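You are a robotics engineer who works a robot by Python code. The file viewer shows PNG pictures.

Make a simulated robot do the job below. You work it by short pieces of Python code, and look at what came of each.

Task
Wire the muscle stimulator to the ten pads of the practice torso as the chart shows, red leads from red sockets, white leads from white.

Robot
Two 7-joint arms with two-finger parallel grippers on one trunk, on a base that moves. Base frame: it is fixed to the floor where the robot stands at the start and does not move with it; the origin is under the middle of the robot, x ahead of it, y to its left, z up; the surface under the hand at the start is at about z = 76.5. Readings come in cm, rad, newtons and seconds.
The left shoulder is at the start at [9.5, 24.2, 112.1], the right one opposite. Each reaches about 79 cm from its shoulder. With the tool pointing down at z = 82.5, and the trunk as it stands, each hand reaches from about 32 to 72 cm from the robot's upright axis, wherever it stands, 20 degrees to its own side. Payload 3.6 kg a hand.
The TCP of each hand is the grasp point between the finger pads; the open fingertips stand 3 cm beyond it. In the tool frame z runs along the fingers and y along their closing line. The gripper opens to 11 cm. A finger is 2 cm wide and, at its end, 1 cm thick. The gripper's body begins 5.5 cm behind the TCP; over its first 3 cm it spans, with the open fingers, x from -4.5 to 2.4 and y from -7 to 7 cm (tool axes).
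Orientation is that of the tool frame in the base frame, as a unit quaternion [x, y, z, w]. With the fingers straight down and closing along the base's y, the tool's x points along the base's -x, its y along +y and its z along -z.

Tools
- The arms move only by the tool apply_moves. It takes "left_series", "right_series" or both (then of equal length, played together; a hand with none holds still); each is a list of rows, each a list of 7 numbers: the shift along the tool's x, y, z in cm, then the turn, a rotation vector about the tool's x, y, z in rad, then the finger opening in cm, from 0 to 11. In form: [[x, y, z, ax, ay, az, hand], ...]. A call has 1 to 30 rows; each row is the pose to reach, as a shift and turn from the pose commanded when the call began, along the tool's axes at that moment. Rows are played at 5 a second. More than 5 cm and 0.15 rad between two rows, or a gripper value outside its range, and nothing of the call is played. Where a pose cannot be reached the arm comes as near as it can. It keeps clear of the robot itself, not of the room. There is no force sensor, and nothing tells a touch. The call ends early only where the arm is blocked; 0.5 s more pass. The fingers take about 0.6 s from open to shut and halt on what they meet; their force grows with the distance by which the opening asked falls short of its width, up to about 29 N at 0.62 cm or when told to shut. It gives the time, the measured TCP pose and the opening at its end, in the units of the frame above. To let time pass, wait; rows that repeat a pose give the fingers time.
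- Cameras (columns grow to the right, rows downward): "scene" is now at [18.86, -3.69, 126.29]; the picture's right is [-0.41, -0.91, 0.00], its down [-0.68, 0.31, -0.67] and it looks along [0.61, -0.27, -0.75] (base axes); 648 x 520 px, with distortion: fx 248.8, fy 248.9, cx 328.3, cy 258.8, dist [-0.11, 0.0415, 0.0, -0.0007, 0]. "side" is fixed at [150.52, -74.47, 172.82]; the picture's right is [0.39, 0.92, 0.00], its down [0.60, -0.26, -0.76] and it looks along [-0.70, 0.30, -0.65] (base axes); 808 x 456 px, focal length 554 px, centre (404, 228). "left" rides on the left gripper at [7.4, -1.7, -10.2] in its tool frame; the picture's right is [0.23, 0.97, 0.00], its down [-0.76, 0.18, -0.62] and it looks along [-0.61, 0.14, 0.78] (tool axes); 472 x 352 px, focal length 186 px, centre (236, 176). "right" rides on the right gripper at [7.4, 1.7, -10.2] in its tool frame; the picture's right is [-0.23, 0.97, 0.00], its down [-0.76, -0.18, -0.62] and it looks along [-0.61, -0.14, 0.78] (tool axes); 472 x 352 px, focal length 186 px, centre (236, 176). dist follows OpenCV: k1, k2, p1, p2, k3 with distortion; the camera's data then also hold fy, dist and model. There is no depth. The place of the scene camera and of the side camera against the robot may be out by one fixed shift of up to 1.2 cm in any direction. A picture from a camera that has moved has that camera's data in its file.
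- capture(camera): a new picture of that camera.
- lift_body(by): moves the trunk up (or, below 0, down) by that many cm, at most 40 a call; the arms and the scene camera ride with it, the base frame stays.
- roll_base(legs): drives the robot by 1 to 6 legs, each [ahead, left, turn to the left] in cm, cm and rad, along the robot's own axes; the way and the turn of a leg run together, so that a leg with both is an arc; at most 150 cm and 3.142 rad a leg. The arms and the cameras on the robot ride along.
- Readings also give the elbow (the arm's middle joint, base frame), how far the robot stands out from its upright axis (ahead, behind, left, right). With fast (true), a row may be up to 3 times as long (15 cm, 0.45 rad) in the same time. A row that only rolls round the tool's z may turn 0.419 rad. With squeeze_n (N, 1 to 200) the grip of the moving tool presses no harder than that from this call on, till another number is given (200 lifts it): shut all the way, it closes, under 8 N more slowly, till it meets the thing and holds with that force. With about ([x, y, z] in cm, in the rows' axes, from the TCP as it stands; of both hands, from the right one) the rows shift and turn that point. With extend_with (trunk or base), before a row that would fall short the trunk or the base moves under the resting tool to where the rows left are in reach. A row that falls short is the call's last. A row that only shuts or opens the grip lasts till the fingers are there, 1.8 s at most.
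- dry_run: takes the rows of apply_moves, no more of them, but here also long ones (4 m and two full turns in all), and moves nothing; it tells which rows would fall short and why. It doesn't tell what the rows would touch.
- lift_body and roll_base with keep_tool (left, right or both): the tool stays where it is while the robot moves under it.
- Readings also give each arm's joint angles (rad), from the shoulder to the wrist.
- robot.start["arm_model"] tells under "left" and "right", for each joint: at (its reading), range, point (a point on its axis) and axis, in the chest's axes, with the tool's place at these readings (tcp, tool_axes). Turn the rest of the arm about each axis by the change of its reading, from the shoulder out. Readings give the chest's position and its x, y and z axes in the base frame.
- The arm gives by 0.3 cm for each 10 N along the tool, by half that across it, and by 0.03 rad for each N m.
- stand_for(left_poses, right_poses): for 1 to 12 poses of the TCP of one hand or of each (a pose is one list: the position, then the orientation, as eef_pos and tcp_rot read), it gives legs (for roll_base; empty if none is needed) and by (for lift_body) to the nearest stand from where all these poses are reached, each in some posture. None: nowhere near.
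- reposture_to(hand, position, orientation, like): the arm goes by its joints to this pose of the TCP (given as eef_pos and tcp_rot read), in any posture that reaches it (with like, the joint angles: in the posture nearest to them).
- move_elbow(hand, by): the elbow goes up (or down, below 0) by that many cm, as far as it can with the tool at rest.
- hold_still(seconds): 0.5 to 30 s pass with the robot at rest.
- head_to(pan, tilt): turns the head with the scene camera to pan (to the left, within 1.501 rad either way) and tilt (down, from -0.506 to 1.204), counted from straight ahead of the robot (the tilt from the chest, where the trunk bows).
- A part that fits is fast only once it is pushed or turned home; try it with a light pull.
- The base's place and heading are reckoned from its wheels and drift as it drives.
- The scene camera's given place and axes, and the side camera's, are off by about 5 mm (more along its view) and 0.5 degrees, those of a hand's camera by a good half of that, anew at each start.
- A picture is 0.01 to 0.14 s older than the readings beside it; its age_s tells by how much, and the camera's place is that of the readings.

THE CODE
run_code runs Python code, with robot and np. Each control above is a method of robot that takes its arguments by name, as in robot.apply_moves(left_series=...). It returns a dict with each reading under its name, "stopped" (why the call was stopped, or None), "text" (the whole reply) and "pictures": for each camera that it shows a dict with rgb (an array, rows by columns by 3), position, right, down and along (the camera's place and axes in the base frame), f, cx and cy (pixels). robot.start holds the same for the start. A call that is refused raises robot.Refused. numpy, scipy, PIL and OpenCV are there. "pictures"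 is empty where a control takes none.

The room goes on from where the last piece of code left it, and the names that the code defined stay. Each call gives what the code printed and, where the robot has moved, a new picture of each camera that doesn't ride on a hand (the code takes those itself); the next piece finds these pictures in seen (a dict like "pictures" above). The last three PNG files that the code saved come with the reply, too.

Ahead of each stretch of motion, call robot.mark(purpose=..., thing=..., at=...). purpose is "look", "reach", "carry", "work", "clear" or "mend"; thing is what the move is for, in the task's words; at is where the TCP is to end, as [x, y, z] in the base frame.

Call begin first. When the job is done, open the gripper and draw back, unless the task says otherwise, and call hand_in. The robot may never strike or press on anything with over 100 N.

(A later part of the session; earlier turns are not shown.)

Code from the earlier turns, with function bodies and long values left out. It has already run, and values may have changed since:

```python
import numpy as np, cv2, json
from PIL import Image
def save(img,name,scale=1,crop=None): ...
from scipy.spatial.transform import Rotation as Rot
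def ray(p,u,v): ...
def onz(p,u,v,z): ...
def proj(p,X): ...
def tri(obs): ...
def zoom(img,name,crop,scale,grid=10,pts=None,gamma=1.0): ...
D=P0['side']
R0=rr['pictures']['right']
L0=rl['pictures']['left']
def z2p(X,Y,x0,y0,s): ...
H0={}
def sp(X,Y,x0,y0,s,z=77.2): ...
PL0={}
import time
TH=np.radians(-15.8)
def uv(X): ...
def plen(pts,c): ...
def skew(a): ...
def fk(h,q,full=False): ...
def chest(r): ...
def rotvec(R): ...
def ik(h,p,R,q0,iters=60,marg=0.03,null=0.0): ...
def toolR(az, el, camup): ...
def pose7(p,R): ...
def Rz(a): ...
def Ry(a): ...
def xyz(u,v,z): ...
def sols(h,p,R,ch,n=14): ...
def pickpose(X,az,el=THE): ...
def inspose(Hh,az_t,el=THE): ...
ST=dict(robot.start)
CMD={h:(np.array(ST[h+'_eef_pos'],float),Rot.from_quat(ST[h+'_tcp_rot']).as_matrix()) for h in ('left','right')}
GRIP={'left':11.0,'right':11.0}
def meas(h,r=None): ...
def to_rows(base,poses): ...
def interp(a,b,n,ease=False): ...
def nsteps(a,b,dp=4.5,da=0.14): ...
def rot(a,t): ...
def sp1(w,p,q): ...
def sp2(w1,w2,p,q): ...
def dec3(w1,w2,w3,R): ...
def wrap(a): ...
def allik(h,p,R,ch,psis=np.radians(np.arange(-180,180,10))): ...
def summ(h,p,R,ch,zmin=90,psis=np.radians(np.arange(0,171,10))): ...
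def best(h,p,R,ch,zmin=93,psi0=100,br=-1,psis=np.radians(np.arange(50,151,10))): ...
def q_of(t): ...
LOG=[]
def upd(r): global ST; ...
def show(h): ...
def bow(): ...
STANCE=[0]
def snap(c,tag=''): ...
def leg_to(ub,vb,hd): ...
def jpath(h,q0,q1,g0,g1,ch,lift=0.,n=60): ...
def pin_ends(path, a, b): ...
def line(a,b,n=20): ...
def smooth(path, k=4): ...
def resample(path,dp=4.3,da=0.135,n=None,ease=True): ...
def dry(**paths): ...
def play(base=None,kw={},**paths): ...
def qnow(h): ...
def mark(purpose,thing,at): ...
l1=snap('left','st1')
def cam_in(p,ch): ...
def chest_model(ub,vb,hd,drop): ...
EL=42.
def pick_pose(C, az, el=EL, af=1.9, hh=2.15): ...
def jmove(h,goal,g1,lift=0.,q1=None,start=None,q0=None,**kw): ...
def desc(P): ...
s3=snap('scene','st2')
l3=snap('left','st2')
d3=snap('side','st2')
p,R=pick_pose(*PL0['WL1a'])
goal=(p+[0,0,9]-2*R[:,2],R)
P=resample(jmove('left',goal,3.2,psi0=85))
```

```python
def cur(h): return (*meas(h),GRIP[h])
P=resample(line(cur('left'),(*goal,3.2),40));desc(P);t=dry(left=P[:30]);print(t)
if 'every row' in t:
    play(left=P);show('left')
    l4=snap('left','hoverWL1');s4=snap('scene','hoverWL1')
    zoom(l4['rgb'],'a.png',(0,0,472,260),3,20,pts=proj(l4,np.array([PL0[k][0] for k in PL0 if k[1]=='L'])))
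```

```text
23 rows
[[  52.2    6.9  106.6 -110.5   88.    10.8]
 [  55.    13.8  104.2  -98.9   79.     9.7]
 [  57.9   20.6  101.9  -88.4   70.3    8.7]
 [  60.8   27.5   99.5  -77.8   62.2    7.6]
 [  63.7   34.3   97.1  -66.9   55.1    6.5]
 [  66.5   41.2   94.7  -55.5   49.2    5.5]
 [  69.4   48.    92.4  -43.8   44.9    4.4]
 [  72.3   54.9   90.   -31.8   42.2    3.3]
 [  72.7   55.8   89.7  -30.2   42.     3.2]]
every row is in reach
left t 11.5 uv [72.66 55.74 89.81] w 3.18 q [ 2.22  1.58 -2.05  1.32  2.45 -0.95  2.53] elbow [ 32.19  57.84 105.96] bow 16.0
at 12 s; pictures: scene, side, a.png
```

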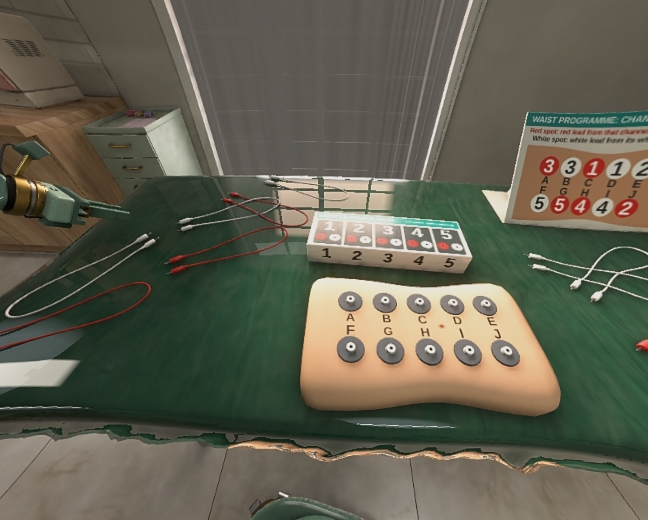

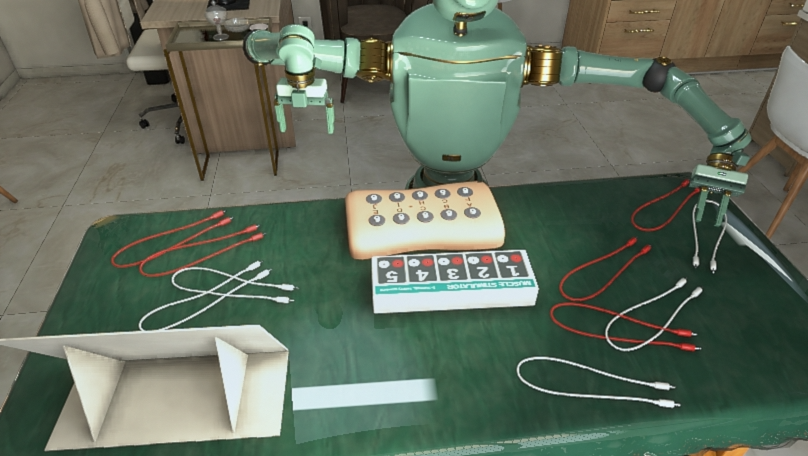

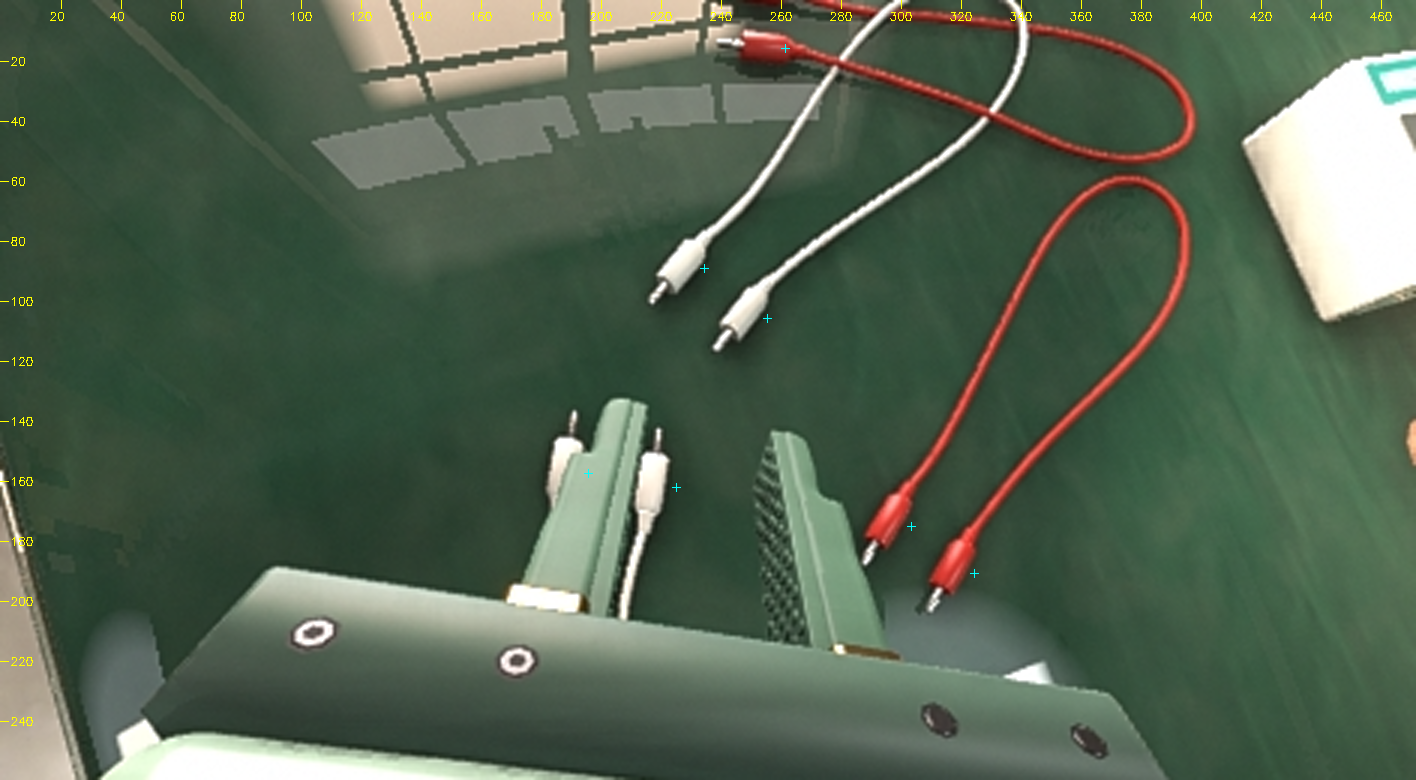

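```python
from scipy.optimize import least_squares
from scipy import ndimage as ndi
PADS='ABCDEFGHIJ';SOCK=[c+str(i) for i in range(1,6) for c in 'rw'];NAMES=list(PADS)+SOCK
PAR={'torso':np.array([*H0['C'][:2],TH,83.4,6.25,9.0]),'stim':np.array([*H0['r3'][:2],np.radians(-18.7),82.6,7.0,3.2]),
     'left':np.zeros(6),'right':np.zeros(6),'scene':np.zeros(6),'side':np.zeros(6),'sshift':np.zeros(3)}
REF=[2]
def holes(P=None):
    P=P or PAR;o={}
    x,y,a,z,dv,du=P['torso']
    for i,k in enumerate(PADS): o[k]=np.array([x,y,z])+Rz(a)@np.array([-du*(i//5),-dv*(i%5-2),0])
    x,y,a,z,dv,dw=P['stim']
    for i,k in enumerate(SOCK): o[k]=np.array([x,y,z])+Rz(a)@np.array([0,-dv*(i//2-2)-dw*(i%2),0])
    return o
def s2w(st,P=None):
    # reported frame at stance st -> world (frame of the reference stance)
    P=P or PAR;d=P.get('st%d'%st,np.zeros(3));c=np.array([50.,-15,0]);R=Rz(d[2])
    return R,c-R@c+np.array([d[0],d[1],0])
def cal(p,P=None,world=True):
    P=P or PAR;c=p['cam'];Rc=np.stack([p['right'],p['down'],p['along']],1);U,_,Vt=np.linalg.svd(Rc);Rc=U@Vt
    pos=np.array(p['position'],float);d=P[c]
    pos=pos+Rc@d[:3];Rc=Rc@Rot.from_rotvec(d[3:]).as_matrix()
    if c=='scene':
        cR=p['chest'][1];pos=pos+Rz(np.arctan2(-cR[0,1],cR[1,1]))@P['sshift']
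    if c!='side':
        R,t=s2w(p['stance'],P);pos=R@pos+t;Rc=R@Rc
    q=dict(p);q.update(position=pos,right=Rc[:,0],down=Rc[:,1],along=Rc[:,2],cx=p['cx']-0.5,cy=p['cy']-0.5)
    return q
def rectify(pc,X,half,res,e1=np.array([1.,0,0]),e2=np.array([0,1.,0])):
    g=np.arange(-half,half+res/2,res);A,B_=np.meshgrid(g,g)
    Q=proj(pc,X+A.reshape(-1,1)*e1+B_.reshape(-1,1)*e2).reshape(len(g),len(g),2).astype(np.float32)
    return cv2.remap(pc['rgb'],Q[...,0],Q[...,1],cv2.INTER_CUBIC,borderMode=cv2.BORDER_CONSTANT),g
def find_hole(pc,k,X,srch=1.2):
    q=proj(pc,X);H,W=pc['rgb'].shape[:2]
    if (X-pc['position'])@pc['along']<3 or not(6<q[0]<W-6 and 6<q[1]<H-6): return None
    pad=k in PADS;r=0.72 if pad else 1.25;ro=1.5 if pad else 1.6;res=0.05
    im,g=rectify(pc,X,ro+srch,res);f=im[...,0].astype(np.float32)
    gt=np.arange(-ro,ro+res/2,res);rr=np.hypot(*np.meshgrid(gt,gt))
    px=np.linalg.norm(X-pc['position'])/pc['f']
    T=ndi.gaussian_filter(((rr<r)&(rr>0.2)).astype(np.float32),0.7*px/res)
    M=cv2.matchTemplate(f,T,cv2.TM_CCOEFF_NORMED,mask=(rr<ro).astype(np.float32));M=np.nan_to_num(M)
    i,j=np.unravel_index(np.argmax(M),M.shape);sc_=M[i,j];c=(M.shape[0]-1)/2
    if i in(0,M.shape[0]-1) or j in(0,M.shape[0]-1): return None
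    di=0.5*(M[i-1,j]-M[i+1,j])/(M[i-1,j]-2*M[i,j]+M[i+1,j]);dj=0.5*(M[i,j-1]-M[i,j+1])/(M[i,j-1]-2*M[i,j]+M[i,j+1])
    Y=X+np.array([(j+dj-c)*res,(i+di-c)*res,0]);q=proj(pc,Y)
    # dark spot
    im2,g2=rectify(pc,Y,0.6,0.025);f=im2[...,0].astype(float);A,B_=np.meshgrid(g2,g2);c0=np.zeros(2)
    m=np.hypot(A,B_)<0.33;ii=np.argmin(np.where(m,f,999));c0=np.array([A.flat[ii],B_.flat[ii]])
    rad=min(0.42,0.2+1.3*px);d=np.hypot(A-c0[0],B_-c0[1]);top=np.percentile(f[d<rad+0.1],70);depth=top-f.flat[ii]
    w=np.clip(top-0.25*depth-f,0,None)*(d<rad)
    qd=proj(pc,Y+np.array([(w*A).sum()/max(w.sum(),1e-9),(w*B_).sum()/max(w.sum(),1e-9),0]))
    return dict(ring=q,dark=qd,score=float(sc_),depth=float(depth))
OBS={}
def detect(p,names=None,srch=1.2,thr=0.8):
    pc=cal(p);Hh=holes();n=0
    for k in names or NAMES:
        OBS.pop((p['id'],k),None)
        f=find_hole(pc,k,Hh[k],srch)
        if f is None or f['score']<thr: continue
        if k in PADS:
            if f['depth']<25: continue
            OBS[(p['id'],k)]=f['dark']
        else: OBS[(p['id'],k)]=f['ring']
        n+=1
    return n
FREE={}   # free landmarks
def ba(verbose=True,fix=()):
    for s in {LOG[i]['stance'] for i,k in OBS}:
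        if s!=REF[0]: PAR.setdefault('st%d'%s,np.zeros(3))
    keys=[k for k in PAR if k not in fix];lm=sorted({k for i,k in OBS if k in FREE})
    ids=sorted({i for i,k in OBS});by={i:[k for j,k in OBS if j==i] for i in ids};tg={i:np.array([OBS[(i,k)] for k in by[i]]) for i in ids}
    def unpack(x):
        P=dict(PAR);o=0
        for k in keys: n=len(PAR[k]);P[k]=x[o:o+n];o+=n
        return P,{k:x[o+3*j:o+3*j+3] for j,k in enumerate(lm)}
    def f(x,rep=False):
        P,F=unpack(x);Hh=holes(P);Hh.update(F);r=[];out={}
        for i in ids:
            e=np.atleast_2d(proj(cal(LOG[i],P),np.array([Hh[k] for k in by[i]])))-tg[i];out[i]=e
            r.append((e/np.array([[0.6 if k in FREE else 0.35] for k in by[i]])).ravel())
        if rep: return out
        for c in('left','right'): r+=[P[c][:3]/0.25,P[c][3:]/0.005]
        r+=[P['scene'][:3]/0.5,P['scene'][3:]/0.009,P['sshift']/0.7,P['side'][:3]/1.0,P['side'][3:]/0.012]
        for k in P:
            if k.startswith('st') and k[2:].isdigit(): r+=[P[k]/np.array([2,2,0.03])]
        return np.concatenate(r)
    x0=np.concatenate([PAR[k] for k in keys]+[FREE[k] for k in lm])
    s=least_squares(f,x0,loss='soft_l1',f_scale=2.0,x_scale='jac',max_nfev=30)
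    P,F=unpack(s.x);PAR.update(P);FREE.update(F);out=f(s.x,True)
    if verbose:
        print(' '.join('%d%s:%d/%.2f'%(i,LOG[i]['cam'][:2],len(by[i]),np.sqrt((out[i]**2).mean())) for i in ids))
        sd=np.sqrt(np.diag(np.linalg.pinv(s.jac.T@s.jac)));o=0
        for k in keys:
            n=len(PAR[k])
            if verbose>1 or not k[2:].isdigit(): print(k,np.round(PAR[k],3).tolist(),'+-',np.round(sd[o:o+n],3).tolist())
            o+=n
    return {(i,k):out[i][j] for i in ids for j,k in enumerate(by[i])}
use=[p for p in LOG if p['cam']!='side' or p['id']==D['id']]
print([(p['id'],p['cam'],detect(p,srch=1.4,thr=0.7)) for p in use])
res=ba(2)
print([(p['id'],p['cam'],detect(p,srch=0.5,thr=0.78)) for p in use])
res=ba(2)
print([(k,v) for k,v in res.items() if np.linalg.norm(v)>0.9])
```

```text
[(0, 'scene', 20), (1, 'side', 15), (2, 'left', 12), (3, 'right', 18), (4, 'scene', 20), (5, 'left', 19), (6, 'right', 11), (8, 'scene', 20), (9, 'left', 18), (10, 'right', 7), (12, 'scene', 20), (13, 'left', 18), (14, 'right', 9), (16, 'left', 0), (17, 'scene', 20)]
0sc:20/0.36 1si:15/0.11 2le:12/0.12 3ri:18/0.33 4sc:20/0.13 5le:19/0.33 6ri:11/0.35 8sc:20/0.18 9le:18/0.35 10ri:7/0.34 12sc:20/0.12 13le:18/0.22 14ri:9/0.59 17sc:20/0.11
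torso [52.2, -25.671, -0.279, 83.408, 6.21, 9.031] +- [0.196, 0.195, 0.003, 0.212, 0.021, 0.034]
stim [70.071, -25.665, -0.341, 82.386, 7.02, 3.15] +- [0.222, 0.213, 0.003, 0.215, 0.024, 0.02]
left [0.138, 0.095, -0.134, -0.0, -0.003, 0.003] +- [0.202, 0.189, 0.184, 0.002, 0.002, 0.002]
right [-0.277, -0.111, -0.028, -0.001, -0.005, 0.006] +- [0.216, 0.19, 0.184, 0.002, 0.002, 0.002]
scene [-0.023, -0.379, 0.951, 0.008, 0.003, -0.0] +- [0.083, 0.349, 0.373, 0.002, 0.002, 0.002]
side [0.451, 1.589, -1.052, 0.008, 0.001, 0.0] +- [0.56, 0.587, 0.547, 0.004, 0.004, 0.003]
sshift [0.496, 0.23, -0.53] +- [0.21, 0.213, 0.511]
st0 [-0.141, -0.158, 0.001] +- [0.099, 0.095, 0.001]
st1 [-0.009, -0.005, -0.001] +- [0.028, 0.024, 0.001]
[(0, 'scene', 20), (1, 'side', 11), (2, 'left', 10), (3, 'right', 18), (4, 'scene', 20), (5, 'left', 19), (6, 'right', 11), (8, 'scene', 20), (9, 'left', 16), (10, 'right', 6), (12, 'scene', 20), (13, 'left', 13), (14, 'right', 6), (16, 'left', 0), (17, 'scene', 19)]
0sc:20/0.36 1si:11/0.12 2le:10/0.14 3ri:18/0.32 4sc:20/0.13 5le:19/0.32 6ri:11/0.31 8sc:20/0.19 9le:16/0.35 10ri:6/0.20 12sc:20/0.12 13le:13/0.24 14ri:6/0.34 17sc:19/0.11
torso [52.201, -25.687, -0.279, 83.411, 6.2, 9.032] +- [0.198, 0.19, 0.003, 0.218, 0.022, 0.036]
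stim [70.062, -25.686, -0.34, 82.393, 7.018, 3.145] +- [0.227, 0.21, 0.003, 0.22, 0.025, 0.02]
left [0.098, 0.091, -0.126, -0.0, -0.002, 0.002] +- [0.199, 0.189, 0.183, 0.002, 0.002, 0.002]
right [-0.203, -0.12, -0.028, -0.002, -0.007, 0.005] +- [0.209, 0.191, 0.185, 0.002, 0.002, 0.002]
scene [-0.031, -0.341, 0.933, 0.009, 0.002, -0.001] +- [0.085, 0.347, 0.371, 0.002, 0.002, 0.002]
side [0.354, 1.017, -0.943, 0.003, 0.002, -0.001] +- [0.711, 0.788, 0.594, 0.006, 0.005, 0.003]
sshift [0.539, 0.184, -0.569] +- [0.212, 0.209, 0.51]
st0 [-0.164, -0.173, 0.001] +- [0.097, 0.096, 0.001]
st1 [-0.004, 0.003, -0.002] +- [0.03, 0.026, 0.001]
[((3, 'F'), array([ 0.8 , -0.56])), ((3, 'r2'), array([ 1.1, -0.6])), ((13, 'w4'), array([-0.85, -0.66]))]
at 12 s; pictures: none, as the robot has not moved
```

```python
a=zoom(l4['rgb'],None,(175,125,275,200),8,10);b=zoom(l4['rgb'],None,(205,70,265,125),10,10);c=zoom(l4['rgb'],None,(280,150,340,210),10,10)
def tile(ims,name,cols=None):
    cols=cols or len(ims);h=max(i.shape[0] for i in ims);rows=[]
    for j in range(0,len(ims),cols):
        rr_=ims[j:j+cols];h=max(i.shape[0] for i in rr_)
        rows.append(np.hstack([np.pad(i,((0,h-i.shape[0]),(0,4),(0,0))) for i in rr_]))
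    w=max(r.shape[1] for r in rows)
    Image.fromarray(np.vstack([np.pad(r,((0,4),(0,w-r.shape[1]),(0,0))) for r in rows])).save(name)
tile([a,c],'a.png')
```

```text
at 12 s; pictures: a.png
```

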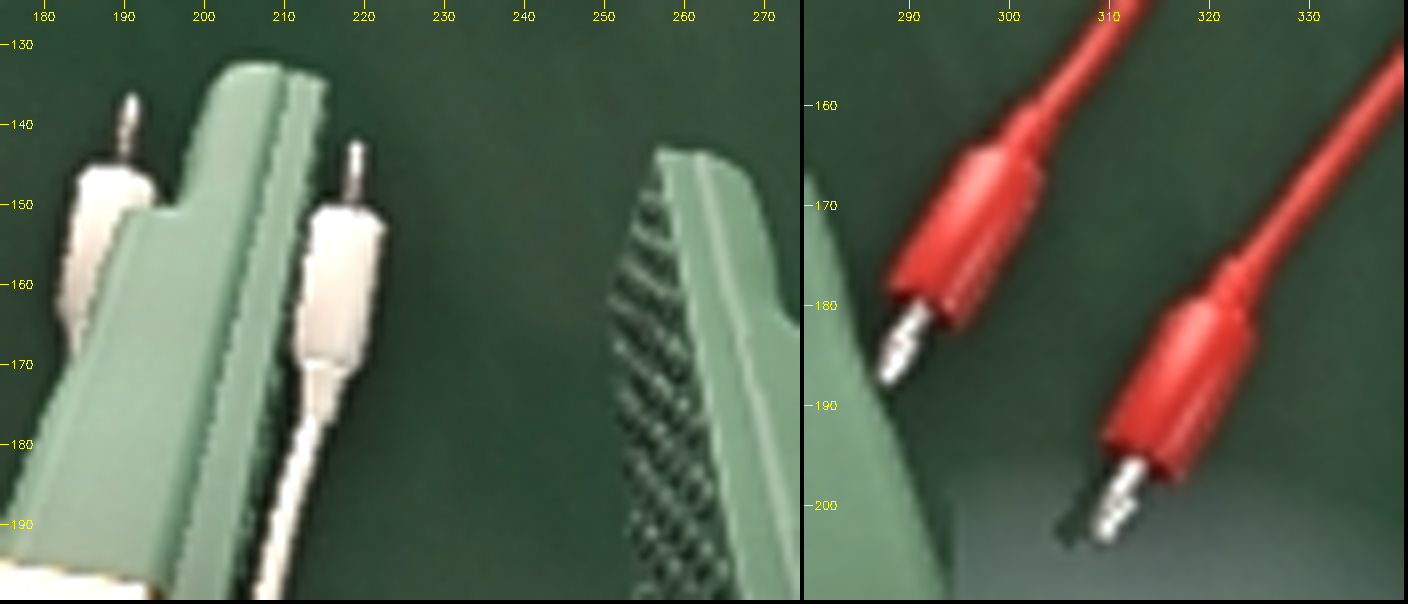

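```python
PG=dict(L=2.6,r=0.6,lp=1.2,rp=0.15)
def feat(p,col):
    key='F'+col
    if key not in p:
        a=p['rgb'].astype(np.float32);R_,G,B_=a[...,0],a[...,1],a[...,2]
        if col=='r': F=np.clip((R_-G+15)*1.6,0,255)
        elif col=='w': F=np.clip(np.minimum(R_,B_+25)-3.0*np.clip(G-R_-4,0,None),0,255)
        else: F=np.clip(np.minimum(R_,B_+10)-1.0*np.clip(G-R_-4,0,None),0,255)
        p[key]=F
    return p[key]
def samp(F,Q): 
    Q=np.asarray(Q);return ndi.map_coordinates(F,[Q[...,1],Q[...,0]],order=1,mode='nearest')
def dirv(az,pitch=0.): return np.array([np.cos(az)*np.cos(pitch),np.sin(az)*np.cos(pitch),-np.sin(pitch)])
def outline3(o,C,d,G=PG):
    # outline points of the barrel seen from o, each with a second point just outside; then pin points
    L,r=G['L'],G['r'];w=o-C;wa=w@d;wp=w-wa*d;dist=np.linalg.norm(wp);e1=wp/dist;e2=np.cross(d,e1);ph=np.arccos(min(r/dist,0.99))
    pts=[];out=[]
    for sg in(1,-1):
        n=np.cos(ph)*e1+sg*np.sin(ph)*e2
        for s in np.linspace(-L/2+0.25,L/2-0.25,9): pts.append(C+s*d+r*n);out.append(n)
    for sg,fr in((1,(0.5,0.6,0.7,0.8)),(-1,(0.7,0.8))):
        far=(sg*wa-L/2)>0
        for f in fr:
            for s2 in(1,-1):
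                n=(-1 if far else 1)*np.sqrt(1-f*f)*e1+s2*f*e2
                pts.append(C+sg*L/2*d+r*n);out.append(sg*d)
    pin=[C+(L/2+s*G['lp'])*d for s in(0.35,0.5,0.65,0.8)]
    return np.array(pts),np.array(out),np.array(pin),C+(L/2+G['lp'])*d
def measure_plug(pc,p,col,C,d,srch,parts='all',G=PG):
    pts,out,pin,tip=outline3(pc['position'],C,d,G);Q=proj(pc,pts);ax=proj(pc,C+d)-proj(pc,C);sc_=np.linalg.norm(ax);ax/=sc_;nx=np.array([-ax[1],ax[0]])
    N=proj(pc,pts+0.1*out)-Q
    N=np.array([nx*np.sign(n@nx) if i<18 else ax*np.sign(n@ax) for i,n in enumerate(N)])
    t=np.arange(-srch,srch+0.01,0.25);F=feat(p,col);M=[]
    for i,(q,n) in enumerate(zip(Q,N)):
        if parts=='front' and not (i in(7,8,16,17) or 18<=i<26): continue
        g=samp(F,q+(t[:,None]-0.7)*n)-samp(F,q+(t[:,None]+0.7)*n);g=ndi.gaussian_filter1d(g,1.5);j=int(np.argmax(g*(1-0.15*(t/srch)**2)))
        if g[j]>25 and 0<j<len(t)-1:
            w=np.clip(g-0.6*g[j],0,None)*(abs(t-t[j])<1.6);M.append((i,q+n*(w@t/w.sum()),n,1.0))
    F=feat(p,'p');hw=max(1.6,0.15*pc['f']/np.linalg.norm(C-pc['position'])+1.2);nb=len(Q)
    for i,q in enumerate(proj(pc,pin)):
        v=samp(F,q+t[:,None]*nx)-0.5*(samp(F,q+(t[:,None]-hw)*nx)+samp(F,q+(t[:,None]+hw)*nx));j=int(np.argmax(v))
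        if v[j]>15 and 0<j<len(t)-1:
            w=np.clip(v-0.3*v[j],0,None)*(abs(t-t[j])<hw);M.append((nb+i,q+nx*(w@t/w.sum()),nx,1.0))
    q=proj(pc,tip);g=samp(F,q+(t[:,None]-0.7)*ax)-samp(F,q+(t[:,None]+0.7)*ax);g=ndi.gaussian_filter1d(g,1.5);j=int(np.argmax(g))
    if g[j]>25 and 0<j<len(t)-1: M.append((nb+4,q+ax*t[j],ax,1.0))
    return M
def plug_res(pc,C,d,M,G=PG):
    pts,out,pin,tip=outline3(pc['position'],C,d,G);Q=proj(pc,np.vstack([pts,pin,tip]))
    return np.array([w*((Q[i]-q)@n) for i,q,n,w in M])
def coarse(pc,p,col,C,az,rad=2.0,daz=20,step=0.2):
    F=ndi.gaussian_filter(feat(p,col),0.6);Fp=feat(p,'p');g=np.arange(-rad,rad+.01,step);A,B_=np.meshgrid(g,g);O=C+np.stack([A.ravel(),B_.ravel(),0*A.ravel()],1);best_=(-1e9,)
    for a in az+np.radians(np.arange(-daz,daz+1,5)):
        d=dirv(a);e=np.array([-d[1],d[0],0]);sc_=0
        ins=[s*d+w*e for s in(-1,-.5,0,.5,1) for w in(-.35,0,.35)];ou=[s*d+w*e for s in(-1,0,1) for w in(-1.05,1.05)]+[1.75*d+w*e for w in(-.55,.55)]*2+[-1.8*d+w*e for w in(-.75,.75)]
        f=lambda FF,L:np.mean([samp(FF,proj(pc,O+v)) for v in L],0)
        sc_=f(F,ins)-f(F,ou)+0.25*(f(Fp,[1.9*d,2.2*d])-f(Fp,[2.1*d+.6*e,2.1*d-.6*e]))
        j=int(np.argmax(sc_))
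        if sc_[j]>best_[0]: best_=(sc_[j],O[j],a)
    return best_
ZT=[76.5]
def fit_plug(pics,col,C,az,zs=0.03,ps=0.02,first=True,rad=2.0,daz=20,parts='all',pitch=0.,z0=None):
    pcs=[cal(p) for p in pics];z0=ZT[0]+PG['r'] if z0 is None else z0;C=np.array([C[0],C[1],z0]);az=np.radians(az)
    if first: _,C,az=coarse(pcs[0],pics[0],col,C,az,rad,daz)
    x=np.r_[C,az,pitch]
    for sr in(2.5,2,1.5,1.5):
        Ms=[measure_plug(pc,p,col,x[:3],dirv(*x[3:]),sr,parts) for pc,p in zip(pcs,pics)]
        f=lambda y:np.concatenate([plug_res(pc,y[:3],dirv(*y[3:]),M)/0.6 for pc,M in zip(pcs,Ms)]+[[(y[2]-z0)/zs,(y[4]-pitch)/ps],(y[:4]-x[:4])/5])
        s=least_squares(f,x,loss='soft_l1',x_scale=[1,1,1,.3,.3]);x=s.x
    rms=[(len(M),round(float(np.sqrt(np.mean(plug_res(pc,x[:3],dirv(*x[3:]),M)**2))),2)) if M else (0,0) for pc,M in zip(pcs,Ms)]
    return dict(C=x[:3],az=np.degrees(x[3]),pitch=np.degrees(x[4]),d=dirv(*x[3:]),rms=rms,Ms=Ms)
def draw_plug(p,C,d,half=None,size=420,extra=None,gamma=1.0):
    pc=cal(p);pts,out,pin,tip=outline3(pc['position'],C,d);Q=proj(pc,np.vstack([pts,tip]));c=proj(pc,C+0.6*d)
    half=half or int(max(12,3.2*pc['f']/((C-pc['position'])@pc['along'])));s=size/(2*half)
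    x0,y0=max(0,int(c[0])-half),max(0,int(c[1])-half);im=zoom(p['rgb'],None,(x0,y0,x0+2*half,y0+2*half),s,10,pts=extra,gamma=gamma)
    for q in Q: cv2.circle(im,(int((q[0]-x0+.5)*s),int((q[1]-y0+.5)*s)),1,(0,120,255),-1)
    return im
ims=[];PL={}
for k in('WL1a','WL2a','WL2b','RL2a','RL2b','RL3a'):
    f=fit_plug([l4],k[0].lower(),PL0[k][0]+[0,1,0],PL0[k][1]);PL[k]=f;print(k,uv(f['C']),round(f['az'],1),f['rms'],f['C']-PL0[k][0]);ims.append(draw_plug(l4,f['C'],f['d']))
tile(ims,'a.png',3)
```

```text
WL1a [75.96 55.02 77.1 ] -44.7 [(34, 0.21)] [ 0.6   0.81 -0.1 ]
WL2a [82.66 47.58 77.1 ] 107.4 [(31, 0.5)] [ 0.68  0.7  -0.1 ]
WL2b [85.85 49.76 77.1 ] 106.5 [(27, 0.56)] [ 0.56  0.83 -0.1 ]
RL2a [67.22 42.3  77.1 ] 109.8 [(34, 0.39)] [ 0.71  0.58 -0.1 ]
RL2b [70.49 44.59 77.1 ] 110.4 [(35, 0.45)] [ 0.68  0.66 -0.1 ]
RL3a [96.83 40.67 77.1 ] 54.1 [(32, 0.35)] [ 0.48  0.81 -0.1 ]
at 12 s; pictures: a.png
```

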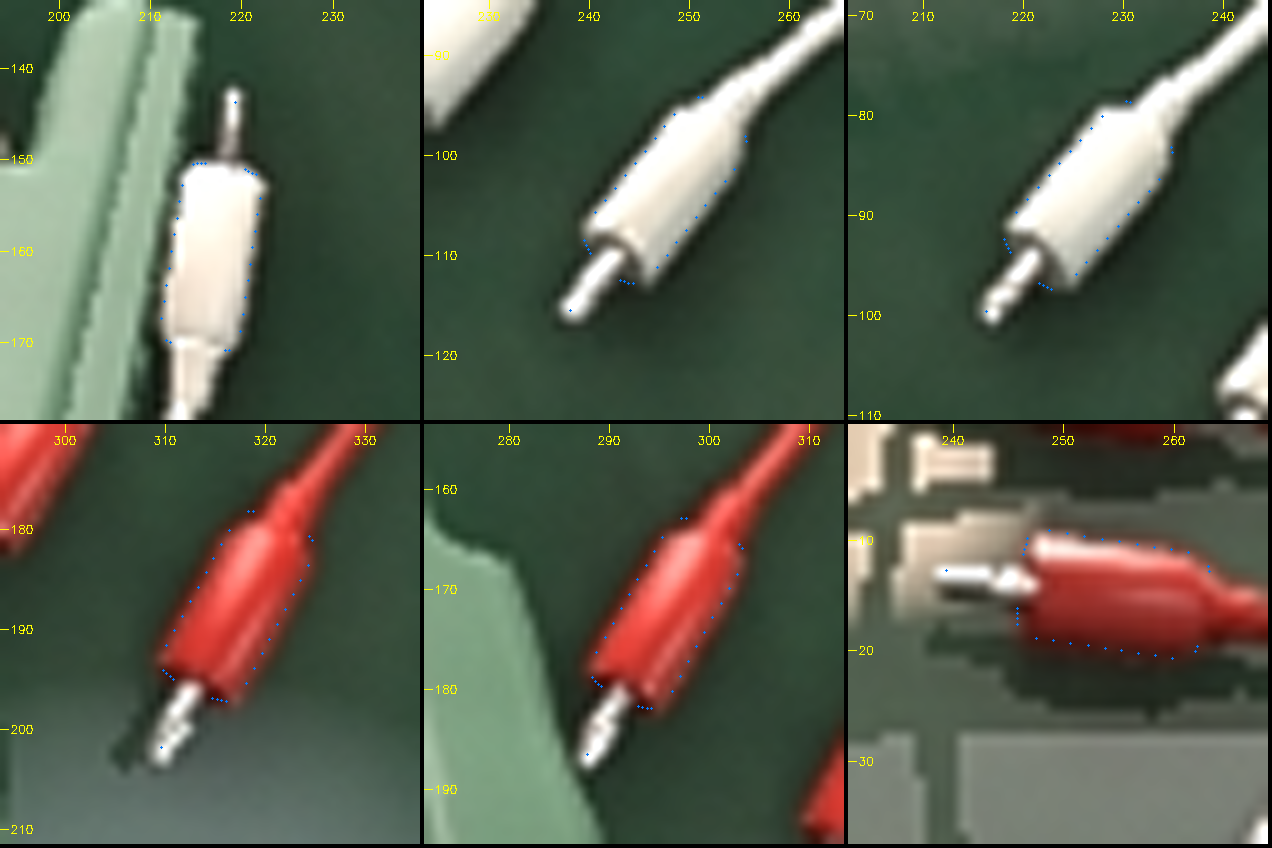

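```python
PG.update(L=2.5,lp=1.3)
ims=[]
for k in('WL1a','WL2a','RL2a','RL2b','RL3a'):
    col=k[0].lower();f0=PL[k]
    singles=[]
    for p in(l4,d3,s4,l3,l1):
        q=proj(cal(p),f0['C']);H,W=p['rgb'].shape[:2]
        if 5<q[0]<W-5 and 5<q[1]<H-5:
            f=fit_plug([p],col,f0['C'],f0['az'],rad=1.2,zs=0.001,ps=0.001);singles.append((p['id'],uv(f['C'])[:2].round(2).tolist(),round(f['az']),f['rms']))
    print(k,singles)
    f=fit_plug([l4,d3,s4],col,f0['C'],f0['az'],zs=1,ps=0.5,first=False);print('   ',uv(f['C']),round(f['az'],1),round(f['pitch'],1),f['rms'])
    if k in('WL1a','WL2a','RL2a'): ims+=[draw_plug(p,f['C'],f['d'],size=330) for p in(l4,d3,s4,l3)]
tile(ims,'a.png',4)
```

```text
WL1a [(16, [76.0, 55.0], -45, [(35, 0.39)]), (15, [76.7, 54.96], -44, [(34, 0.34)]), (17, [76.95, 55.17], -48, [(33, 0.31)]), (13, [77.01, 55.16], -52, [(32, 0.45)]), (5, [77.07, 55.25], -50, [(31, 0.41)])]
    [75.89 55.08 77.56] -44.9 2.8 [(35, 0.29), (20, 0.71), (20, 0.49)]
WL2a [(16, [82.65, 47.59], 107, [(29, 0.42)]), (15, [83.35, 47.45], 106, [(34, 0.29)]), (17, [83.65, 47.74], 108, [(35, 0.37)]), (13, [83.61, 47.78], 109, [(34, 0.39)]), (5, [83.64, 47.85], 109, [(34, 0.31)])]
    [82.73 47.43 77.34] 108.9 -9.4 [(34, 0.55), (3, 1.14), (26, 0.84)]
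RL2a [(16, [67.2, 42.34], 110, [(35, 0.34)]), (15, [67.77, 42.24], 108, [(30, 0.16)]), (17, [67.78, 42.47], 109, [(33, 0.16)]), (13, [67.79, 42.47], 109, [(32, 0.18)]), (5, [67.84, 42.55], 105, [(30, 0.25)])]
    [67.38 42.38 77.31] 109.5 -2.4 [(34, 0.6), (28, 0.91), (32, 0.56)]
RL2b [(16, [70.47, 44.62], 110, [(35, 0.36)]), (15, [71.04, 44.54], 110, [(32, 0.17)]), (17, [71.11, 44.74], 110, [(33, 0.28)]), (13, [71.11, 44.73], 111, [(32, 0.23)]), (5, [71.17, 44.81], 105, [(27, 0.17)])]
    [70.62 44.67 77.31] 111.6 -1.2 [(34, 0.59), (27, 0.96), (30, 0.59)]
RL3a [(16, [96.83, 40.68], 54, [(32, 0.37)]), (15, [97.68, 40.38], 56, [(35, 0.24)]), (17, [98.13, 40.63], 58, [(30, 0.12)]), (13, [97.64, 41.52], 58, [(1, 0.0)]), (5, [96.69, 40.43], 54, [(0, 0)])]
    [97.32 40.55 76.69] 55.3 -0.5 [(31, 0.53), (35, 0.47), (4, 0.35)]
at 12 s; pictures: a.png
```

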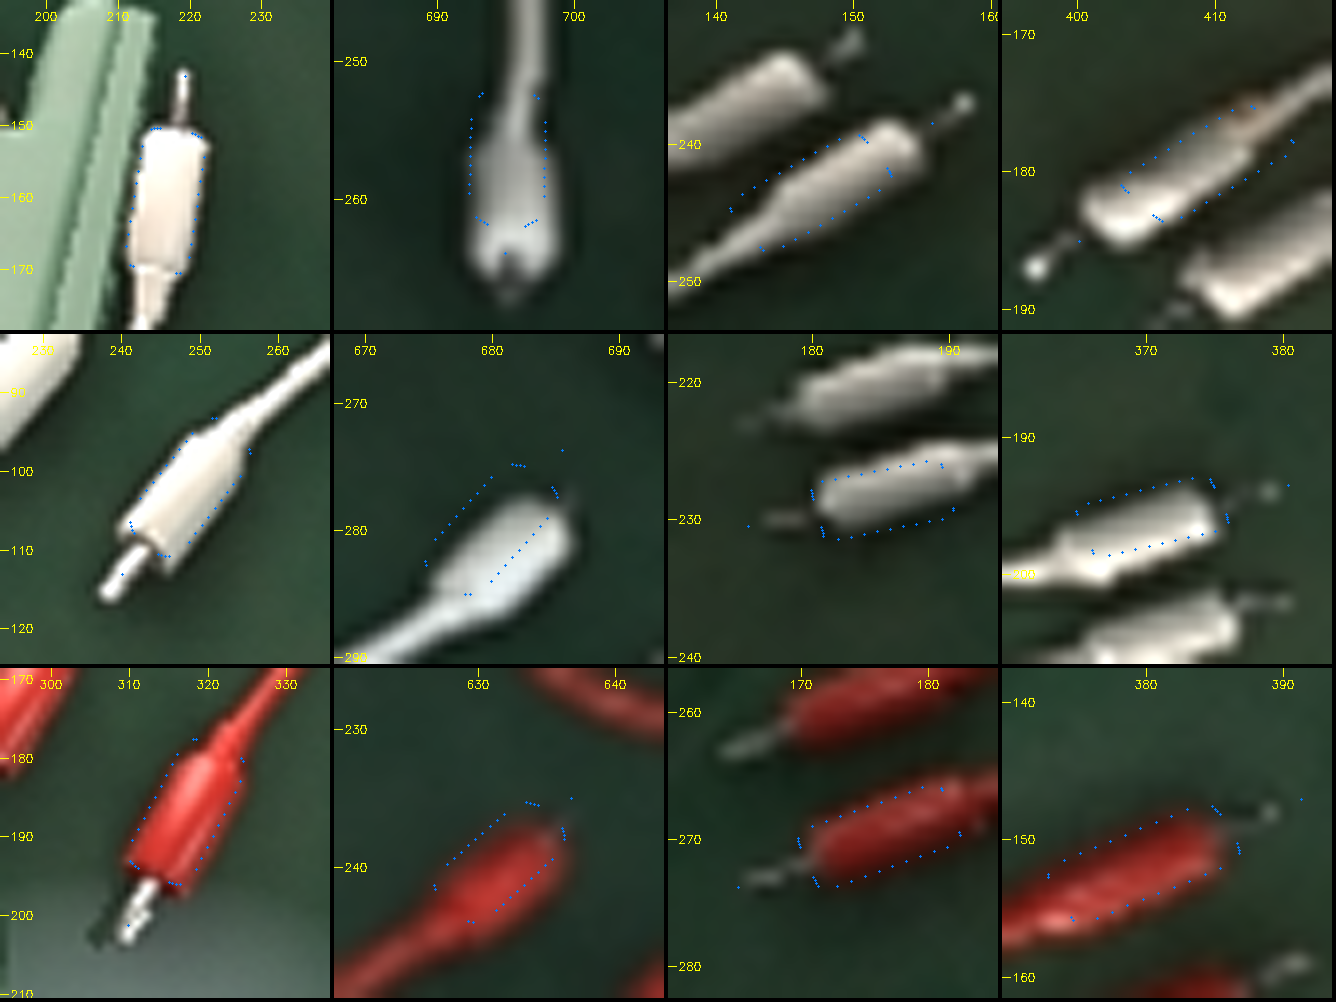

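```python
import inspect
PG.update(L=2.55,lp=1.25)
PAR['zp']=np.array([77.1])
def ba(verbose=True,fix=()):
    for s in {LOG[i]['stance'] for i,k in OBS}:
        if s!=REF[0]: PAR.setdefault('st%d'%s,np.zeros(3))
    keys=[k for k in PAR if k not in fix];lm=sorted({k for i,k in OBS if k in FREE})
    ids=sorted({i for i,k in OBS});by={i:[k for j,k in OBS if j==i] for i in ids};tg={i:np.array([OBS[(i,k)] for k in by[i]]) for i in ids}
    wt={i:np.array([[0.45 if k in FREE else 0.35] for k in by[i]]) for i in ids}
    def unpack(x):
        P=dict(PAR);o=0
        for k in keys: n=len(PAR[k]);P[k]=x[o:o+n];o+=n
        return P,{k:np.r_[x[o+2*j:o+2*j+2],P['zp']] for j,k in enumerate(lm)}
    def f(x,rep=False):
        P,F=unpack(x);Hh=holes(P);Hh.update(F);r=[];out={}
        for i in ids:
            e=np.atleast_2d(proj(cal(LOG[i],P),np.array([Hh[k] for k in by[i]])))-tg[i];out[i]=e
            r.append((e/wt[i]).ravel())
        if rep: return out
        for c in('left','right'): r+=[P[c][:3]/0.25,P[c][3:]/0.005]
        r+=[P['scene'][:3]/0.5,P['scene'][3:]/0.009,P['sshift']/0.7,P['side'][:3]/1.0,P['side'][3:]/0.012]
        for k in P:
            if k.startswith('st') and k[2:].isdigit(): r+=[P[k]/np.array([2,2,0.03])]
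        return np.concatenate(r)
    x0=np.concatenate([PAR[k] for k in keys]+[FREE[k][:2] for k in lm])
    s=least_squares(f,x0,loss='soft_l1',f_scale=2.0,x_scale='jac',max_nfev=25)
    P,F=unpack(s.x);PAR.update(P);FREE.update(F);out=f(s.x,True);ZT[0]=PAR['zp'][0]-PG['r']
    if verbose:
        print(' '.join('%d%s:%d/%.2f'%(i,LOG[i]['cam'][:2],len(by[i]),np.sqrt((out[i]**2).mean())) for i in ids))
        sd=np.sqrt(np.diag(np.linalg.pinv(s.jac.T@s.jac)));o=0
        for k in keys:
            n=len(PAR[k])
            if verbose>1 or not k[2:].isdigit(): print(k,np.round(PAR[k],3).tolist(),'+-',np.round(sd[o:o+n],3).tolist())
            o+=n
    return {(i,k):out[i][j] for i in ids for j,k in enumerate(by[i])}
AZ={}
for k in PL0:
    f=fit_plug([D],k[0].lower(),PL0[k][0]+[0.7,0.6,0],PL0[k][1],rad=1.2,zs=0.001,ps=0.001);FREE[k]=f['C'];AZ[k]=f['az']
def obs_plugs(p,keys=None,rad=1.2):
    pc=cal(p);n=0
    for k in keys or list(AZ):
        X=FREE[k];q=proj(pc,X);H,W=p['rgb'].shape[:2]
        dep=(X-pc['position'])@pc['along']
        if dep<5 or not(12<q[0]<W-12 and 12<q[1]<H-12) or np.linalg.norm(X-pc['position'])/dep>1.8: continue
        f=fit_plug([p],k[0].lower(),X,AZ[k],rad=rad,daz=10,zs=0.001,ps=0.001)
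        if f['rms'][0][0]>=29 and f['rms'][0][1]<0.5 and abs(f['az']-AZ[k])<8: OBS[(p['id'],k)]=proj(pc,f['C']);n+=1
    return n
print([(p['id'],obs_plugs(p)) for p in use])
res=ba(2)
print([(k,v) for k,v in res.items() if np.linalg.norm(v)>1.0])
```

```text
[(0, 14), (1, 19), (2, 1), (3, 7), (4, 8), (5, 8), (6, 8), (8, 8), (9, 6), (10, 7), (12, 11), (13, 6), (14, 6), (16, 4), (17, 11)]
0sc:34/0.42 1si:30/0.12 2le:11/0.14 3ri:25/0.41 4sc:28/0.17 5le:27/0.31 6ri:19/0.30 8sc:28/0.22 9le:22/0.34 10ri:13/0.25 12sc:31/0.14 13le:19/0.22 14ri:12/0.29 16le:4/0.40 17sc:30/0.13
torso [51.894, -25.681, -0.279, 83.277, 6.203, 9.03] +- [0.1, 0.123, 0.002, 0.19, 0.015, 0.027]
stim [69.727, -25.667, -0.341, 82.25, 7.016, 3.144] +- [0.102, 0.123, 0.003, 0.191, 0.018, 0.019]
left [0.02, -0.106, -0.205, 0.003, -0.002, 0.003] +- [0.097, 0.1, 0.179, 0.002, 0.002, 0.002]
right [-0.475, -0.253, -0.076, 0.001, -0.006, 0.004] +- [0.177, 0.152, 0.186, 0.002, 0.002, 0.002]
scene [-0.026, -0.374, 1.034, 0.007, 0.002, -0.0] +- [0.065, 0.355, 0.379, 0.001, 0.002, 0.002]
side [-0.027, 1.206, -0.743, 0.005, 0.004, -0.002] +- [0.363, 0.425, 0.338, 0.003, 0.002, 0.002]
sshift [0.258, 0.049, -0.611] +- [0.114, 0.13, 0.521]
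st0 [-0.164, -0.012, 0.001] +- [0.074, 0.065, 0.001]
st1 [-0.001, 0.013, -0.001] +- [0.025, 0.021, 0.001]
zp [77.12] +- [0.196]
[((0, 'WR1b'), array([-0.93,  0.8 ])), ((3, 'r2'), array([ 1.21, -0.65])), ((3, 'WL2a'), array([ 1.31, -0.44])), ((3, 'WL2b'), array([ 0.93, -0.49])), ((13, 'w4'), array([-0.85, -0.67]))]
at 12 s; pictures: none, as the robot has not moved
```

```python
def cam_tool(p,P=None):
    # calibrated camera in the tool frame
    pc=cal(p,P);R,t=s2w(p['stance'],P);tp,tR=p['tool'];tp=R@tp+t;tR=R@tR
    return cam_in(pc,(tp,tR))
for p in(l1,l3,l4): 
    c=cam_in(p,p['tool']);print(c['position'],c['along'].round(4).tolist(),cam_tool(p)['position'])
def fpts(p,w): return proj(cam_tool(p),np.array([[x,s*w/2,z] for s in(1,-1) for x in(1,-1) for z in(3,0)]))
tile([zoom(l4['rgb'],None,(195,125,225,155),14,10,pts=fpts(l4,3.18)),zoom(l4['rgb'],None,(243,137,273,167),14,10,pts=fpts(l4,3.18)),
zoom(l3['rgb'],None,(143,116,173,146),14,10,pts=fpts(l3,11)),zoom(L0['rgb'],None,(285,146,315,176),14,10,pts=fpts(L0,11)),
zoom(R0['rgb'],None,(155,146,185,176),14,10,pts=fpts(R0,11)),zoom(R0['rgb'],None,(300,116,330,146),14,10,pts=fpts(R0,11))],'a.png',3)
```

```text
[  7.49  -1.7  -10.43] [-0.6066, 0.1412, 0.7824] [  7.7   -1.73 -10.52]
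[  7.4   -1.77 -10.38] [-0.6064, 0.1439, 0.7821] [  7.61  -1.8  -10.48]
[  7.34  -1.79 -10.36] [-0.6054, 0.1407, 0.7834] [  7.55  -1.82 -10.45]
at 12 s; pictures: a.png
```

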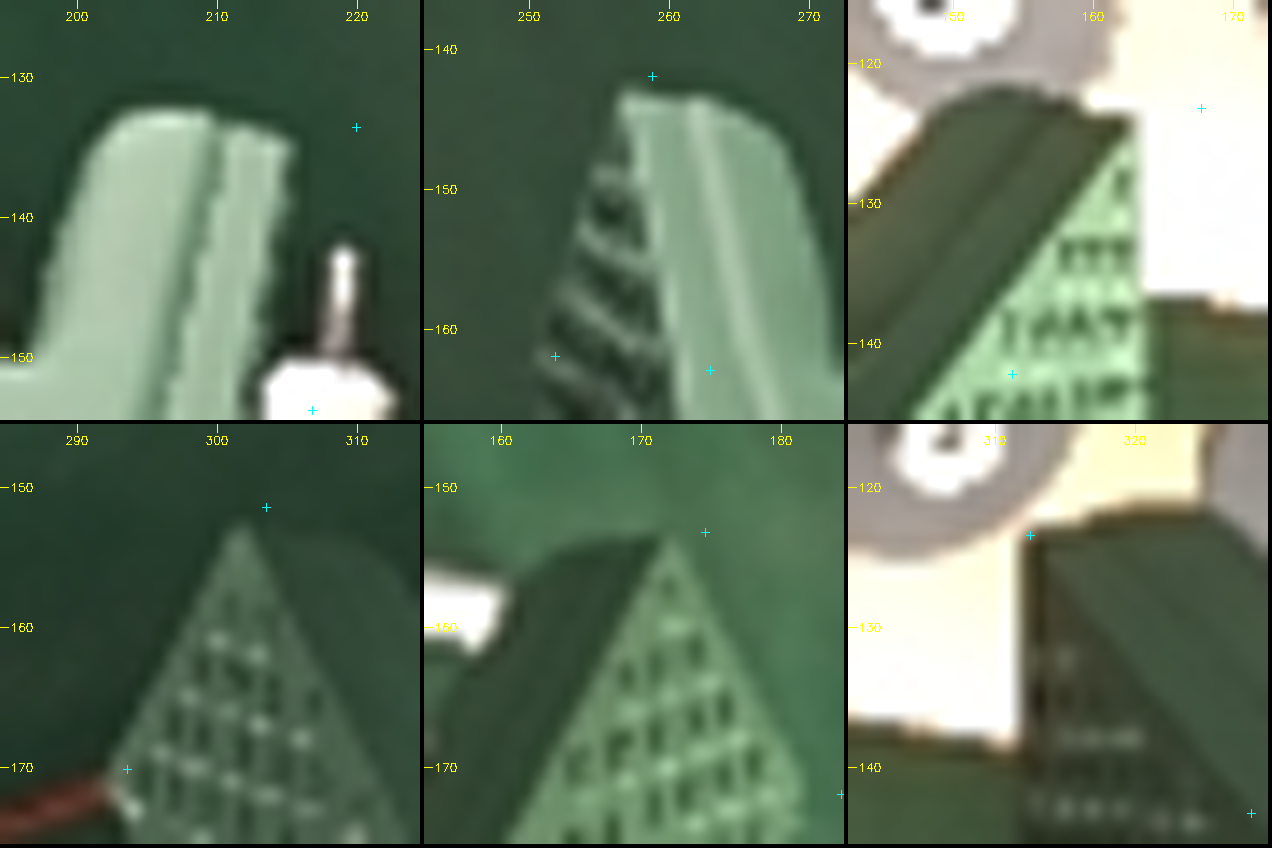

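```python
for p in LOG:
    if p['cam'] in('left','right'):
        c=cam_in(p,p['tool']);print(p['id'],p['cam'],c['position'],np.round(c['along'],4).tolist(),np.round(c['right'],4).tolist())
r=robot.capture(camera='left');print(r.keys(),r['pictures']['left']['position'],l4['position'])
r=robot.capture(camera='left');print(r['pictures']['left']['position'],r['pictures']['left']['along'].tolist(),l4['along'].tolist())
print(ST['left_tcp_rot'],ST['left_eef_pos'],CMD['left'][0])
```

```text
2 left [  7.35  -1.81 -10.29] [-0.6064, 0.142, 0.7824] [0.227, 0.9738, -0.0007]
3 right [  7.33   1.74 -10.19] [-0.6072, -0.1438, 0.7814] [-0.2282, 0.9736, 0.0018]
5 left [  7.49  -1.7  -10.43] [-0.6066, 0.1412, 0.7824] [0.2284, 0.9735, 0.0013]
6 right [  7.49   1.74 -10.36] [-0.6057, -0.1409, 0.7831] [-0.2254, 0.9743, 0.001]
9 left [  7.44  -1.73 -10.18] [-0.6075, 0.1402, 0.7818] [0.2273, 0.9737, 0.0021]
10 right [  7.38   1.69 -10.24] [-0.6088, -0.1409, 0.7808] [-0.2279, 0.9737, -0.0022]
13 left [  7.4   -1.77 -10.38] [-0.6064, 0.1439, 0.7821] [0.227, 0.9739, -0.0031]
14 right [  7.49   1.93 -10.27] [-0.6071, -0.1422, 0.7818] [-0.2265, 0.974, 0.0012]
16 left [  7.34  -1.79 -10.36] [-0.6054, 0.1407, 0.7834] [0.23, 0.9732, 0.0029]
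dict_keys(['stopped', 'text', 'taken', 'pictures']) [ 84.48  37.08 102.2 ] [ 84.48  37.08 102.2 ]
[ 84.48  37.08 102.2 ] [0.0192, -0.2235, -0.9745] [0.0192, -0.2235, -0.9745]
[0.841, -0.358, 0.373, 0.159] [85.09, 33.85, 89.81] [85.12 33.88 89.69]
at 12 s; pictures: none, as the robot has not moved
```

```python
def orth(M): U,_,Vt=np.linalg.svd(M);return U@Vt
def camR(p): return orth(np.stack([p['right'],p['down'],p['along']],1))
MOUNT={}
Mi=np.diag([1,-1,1.])
Rs_=[];ps_=[]
for p in LOG:
    if p['cam'] in('left','right'):
        c=cam_in(p,p['tool']);R=camR(c);t=c['position']
        if p['cam']=='right': R=Mi@R@np.diag([-1,1,1]);t=Mi@t
        Rs_.append(R);ps_.append(t)
MOUNT['left']=(np.mean(ps_,0),orth(np.mean(Rs_,0)));MOUNT['right']=(Mi@MOUNT['left'][0],Mi@MOUNT['left'][1]@np.diag([-1,1,1]));print(MOUNT['left'])
def raw_pose(p):
    if 'raw' not in p:
        pos=np.array(p['position'],float);Rc=camR(p)
        if p['cam'] in MOUNT:
            tp,tR=p['tool'];mp,mR=MOUNT[p['cam']];pos=(pos+tp+tR@mp)/2;Rc=orth(Rc+tR@mR)
            p['tool2']=(pos-Rc@mR.T@mp,Rc@mR.T)
        p['raw']=(pos,Rc)
    return p['raw']
def mkcam(p,pos,Rc):
    q={k:p[k] for k in('f','fy','dist','rgb') if k in p};q.update(position=pos,right=Rc[:,0],down=Rc[:,1],along=Rc[:,2],cx=p['cx']-0.5,cy=p['cy']-0.5);return q
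def cal(p,P=None):
    P=P or PAR;c=p['cam'];pos,Rc=raw_pose(p);d=P[c]
    pos=pos+Rc@d[:3];Rc=Rc@Rot.from_rotvec(d[3:]).as_matrix()
    if c=='scene':
        cR=p['chest'][1];pos=pos+Rz(np.arctan2(-cR[0,1],cR[1,1]))@P['sshift']
    if c!='side':
        R,t=s2w(p['stance'],P);pos=R@pos+t;Rc=R@Rc
    if 'fix' in p: pos=pos+p['fix'][:3];Rc=Rot.from_rotvec(p['fix'][3:]).as_matrix()@Rc
    return mkcam(p,pos,Rc)
def cam_tool(p,P=None):
    P=P or PAR;mp,mR=MOUNT[p['cam']];d=P[p['cam']]
    return mkcam(p,mp+mR@d[:3],mR@Rot.from_rotvec(d[3:]).as_matrix())
def tool_w(p):
    # tool pose in the world that goes with the calibrated picture
    pc=cal(p);ct=cam_tool(p);R=camR(pc)@camR(ct).T;return pc['position']-R@ct['position'],R
FOBS=[(l4,3.18,-1,1,(215.3,134.8)),(l4,3.18,1,1,(256.7,143.1)),(l3,11,-1,1,(163,123.8)),(l3,11,1,1,(301.8,152.5)),(l3,11,1,-1,(292.1,170.6)),
      (R0,11,-1,1,(172,153.2)),(R0,11,1,1,(311.8,123.3)),(R0,11,-1,-1,(181.7,171.2))]
PAR['fing']=np.array([1.0,3.0,0.1])
def whiten(p,Xs,sig):
    pc=cal(p);Q=np.atleast_2d(proj(pc,Xs));J=[]
    sp_,sr_=(0.04,0.0012) if p['cam'] in MOUNT else ((0.055,0.0015) if p['cam']=='scene' else (1e-4,1e-6))
    for i in range(3):
        e=np.eye(3)[i]
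        J.append((np.atleast_2d(proj(pc,Xs+e*sp_))-Q).ravel())
        J.append((np.atleast_2d(proj(pc,Xs+np.cross(e*sr_,Xs-pc['position'])))-Q).ravel())
    J=np.array(J).T;Cv=np.diag(np.repeat(sig,2)**2)+J@J.T;w,V=np.linalg.eigh(Cv);return V@np.diag(w**-.5)@V.T
def ba(verbose=True,fix=()):
    for s in {LOG[i]['stance'] for i,k in OBS}:
        if s!=REF[0]: PAR.setdefault('st%d'%s,np.zeros(3))
    keys=[k for k in PAR if k not in fix];lm=sorted({k for i,k in OBS if k in FREE})
    ids=sorted({i for i,k in OBS});by={i:[k for j,k in OBS if j==i] for i in ids};tg={i:np.array([OBS[(i,k)] for k in by[i]]) for i in ids}
    for i in ids: LOG[i].pop('fix',None)
    Hh=holes();Hh.update(FREE);Wh={i:whiten(LOG[i],np.array([Hh[k] for k in by[i]]),np.array([0.35 if k in FREE else 0.25 for k in by[i]])) for i in ids}
    def unpack(x):
        P=dict(PAR);o=0
        for k in keys: n=len(PAR[k]);P[k]=x[o:o+n];o+=n
        return P,{k:np.r_[x[o+2*j:o+2*j+2],P['zp']] for j,k in enumerate(lm)}
    def f(x,rep=False):
        P,F=unpack(x);Hh=holes(P);Hh.update(F);r=[];out={}
        for i in ids:
            e=np.atleast_2d(proj(cal(LOG[i],P),np.array([Hh[k] for k in by[i]])))-tg[i];out[i]=e
            r.append(Wh[i]@e.ravel())
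        fx,fz,gp=P['fing'];fe=[proj(cam_tool(p,P),[sx*fx,sy*(w/2+gp),fz])-np.array(q) for p,w,sy,sx,q in FOBS]
        if rep: return out,np.array(fe)
        r+=[np.concatenate(fe)/0.3,(P['fing']-[1,3,0.1])/[0.08,0.08,0.1]]
        for c in('left','right'): r+=[P[c][:3]/0.25,P[c][3:]/0.005]
        r+=[P['scene'][:3]/0.5,P['scene'][3:]/0.009,P['sshift']/0.7,P['side'][:3]/1.0,P['side'][3:]/0.012]
        for k in P:
            if k.startswith('st') and k[2:].isdigit(): r+=[P[k]/np.array([2,2,0.03])]
        return np.concatenate(r)
    x0=np.concatenate([PAR[k] for k in keys]+[FREE[k][:2] for k in lm])
    s=least_squares(f,x0,loss='soft_l1',f_scale=2.0,x_scale='jac',max_nfev=20)
    P,F=unpack(s.x);PAR.update(P);FREE.update(F);out,fe=f(s.x,True);ZT[0]=PAR['zp'][0]-PG['r']
    if verbose:
        print(' '.join('%d%s:%d/%.2f'%(i,LOG[i]['cam'][:2],len(by[i]),np.sqrt((out[i]**2).mean())) for i in ids),'fing',np.abs(fe).max().round(2))
        sd=np.sqrt(np.diag(np.linalg.pinv(s.jac.T@s.jac)));o=0
        for k in keys:
            n=len(PAR[k])
            if verbose>1 or not k[2:].isdigit(): print(k,np.round(PAR[k],3).tolist(),'+-',np.round(sd[o:o+n],3).tolist())
            o+=n
    return {(i,k):out[i][j] for i in ids for j,k in enumerate(by[i])}
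for k in [(3,'r2'),(13,'w4'),(3,'WL2a'),(3,'WL2b')]: OBS.pop(k,None)
t0=time.time();res=ba(2);print(time.time()-t0)
f=fit_plug([l4],'w',FREE['WL1a'],AZ['WL1a'],rad=0.8);print(uv(f['C']),f['az'],f['rms'],uv(FREE['WL1a']),ZT)
```

```text
(array([  7.41,  -1.77, -10.3 ]), array([[ 0.23, -0.76, -0.61],
       [ 0.97,  0.18,  0.14],
       [ 0.  , -0.62,  0.78]]))
0sc:34/0.40 1si:30/0.09 2le:11/0.12 3ri:22/0.30 4sc:28/0.26 5le:27/0.33 6ri:19/0.29 8sc:28/0.33 9le:22/0.26 10ri:13/0.24 12sc:31/0.15 13le:18/0.14 14ri:12/0.22 16le:4/0.59 17sc:30/0.12 fing 0.34
torso [51.971, -25.566, -0.277, 83.32, 6.201, 9.001] +- [0.052, 0.046, 0.001, 0.096, 0.006, 0.013]
stim [69.726, -25.516, -0.339, 82.304, 6.993, 3.139] +- [0.059, 0.051, 0.001, 0.097, 0.008, 0.012]
left [0.222, -0.094, -0.108, 0.003, -0.002, 0.002] +- [0.02, 0.055, 0.09, 0.001, 0.001, 0.001]
right [-0.441, -0.088, 0.002, 0.006, -0.002, 0.003] +- [0.025, 0.053, 0.083, 0.002, 0.001, 0.001]
scene [-0.071, -0.364, 1.027, 0.005, 0.002, -0.001] +- [0.116, 0.356, 0.388, 0.001, 0.001, 0.001]
side [0.551, 1.098, -0.318, 0.005, 0.001, -0.002] +- [0.221, 0.328, 0.156, 0.002, 0.002, 0.001]
sshift [0.421, 0.123, -0.624] +- [0.123, 0.12, 0.515]
st0 [-0.026, -0.151, 0.001] +- [0.058, 0.06, 0.001]
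st1 [-0.017, -0.062, -0.001] +- [0.049, 0.051, 0.001]
zp [77.181] +- [0.097]
fing [0.96, 2.942, 0.09] +- [0.013, 0.071, 0.022]
4.197978973388672
[76.18 54.77 77.19] -44.79400367331 [(35, 0.34)] [76.29 54.76 77.18] [np.float64(76.58070453082874)]
at 12 s; pictures: none, as the robot has not moved
```

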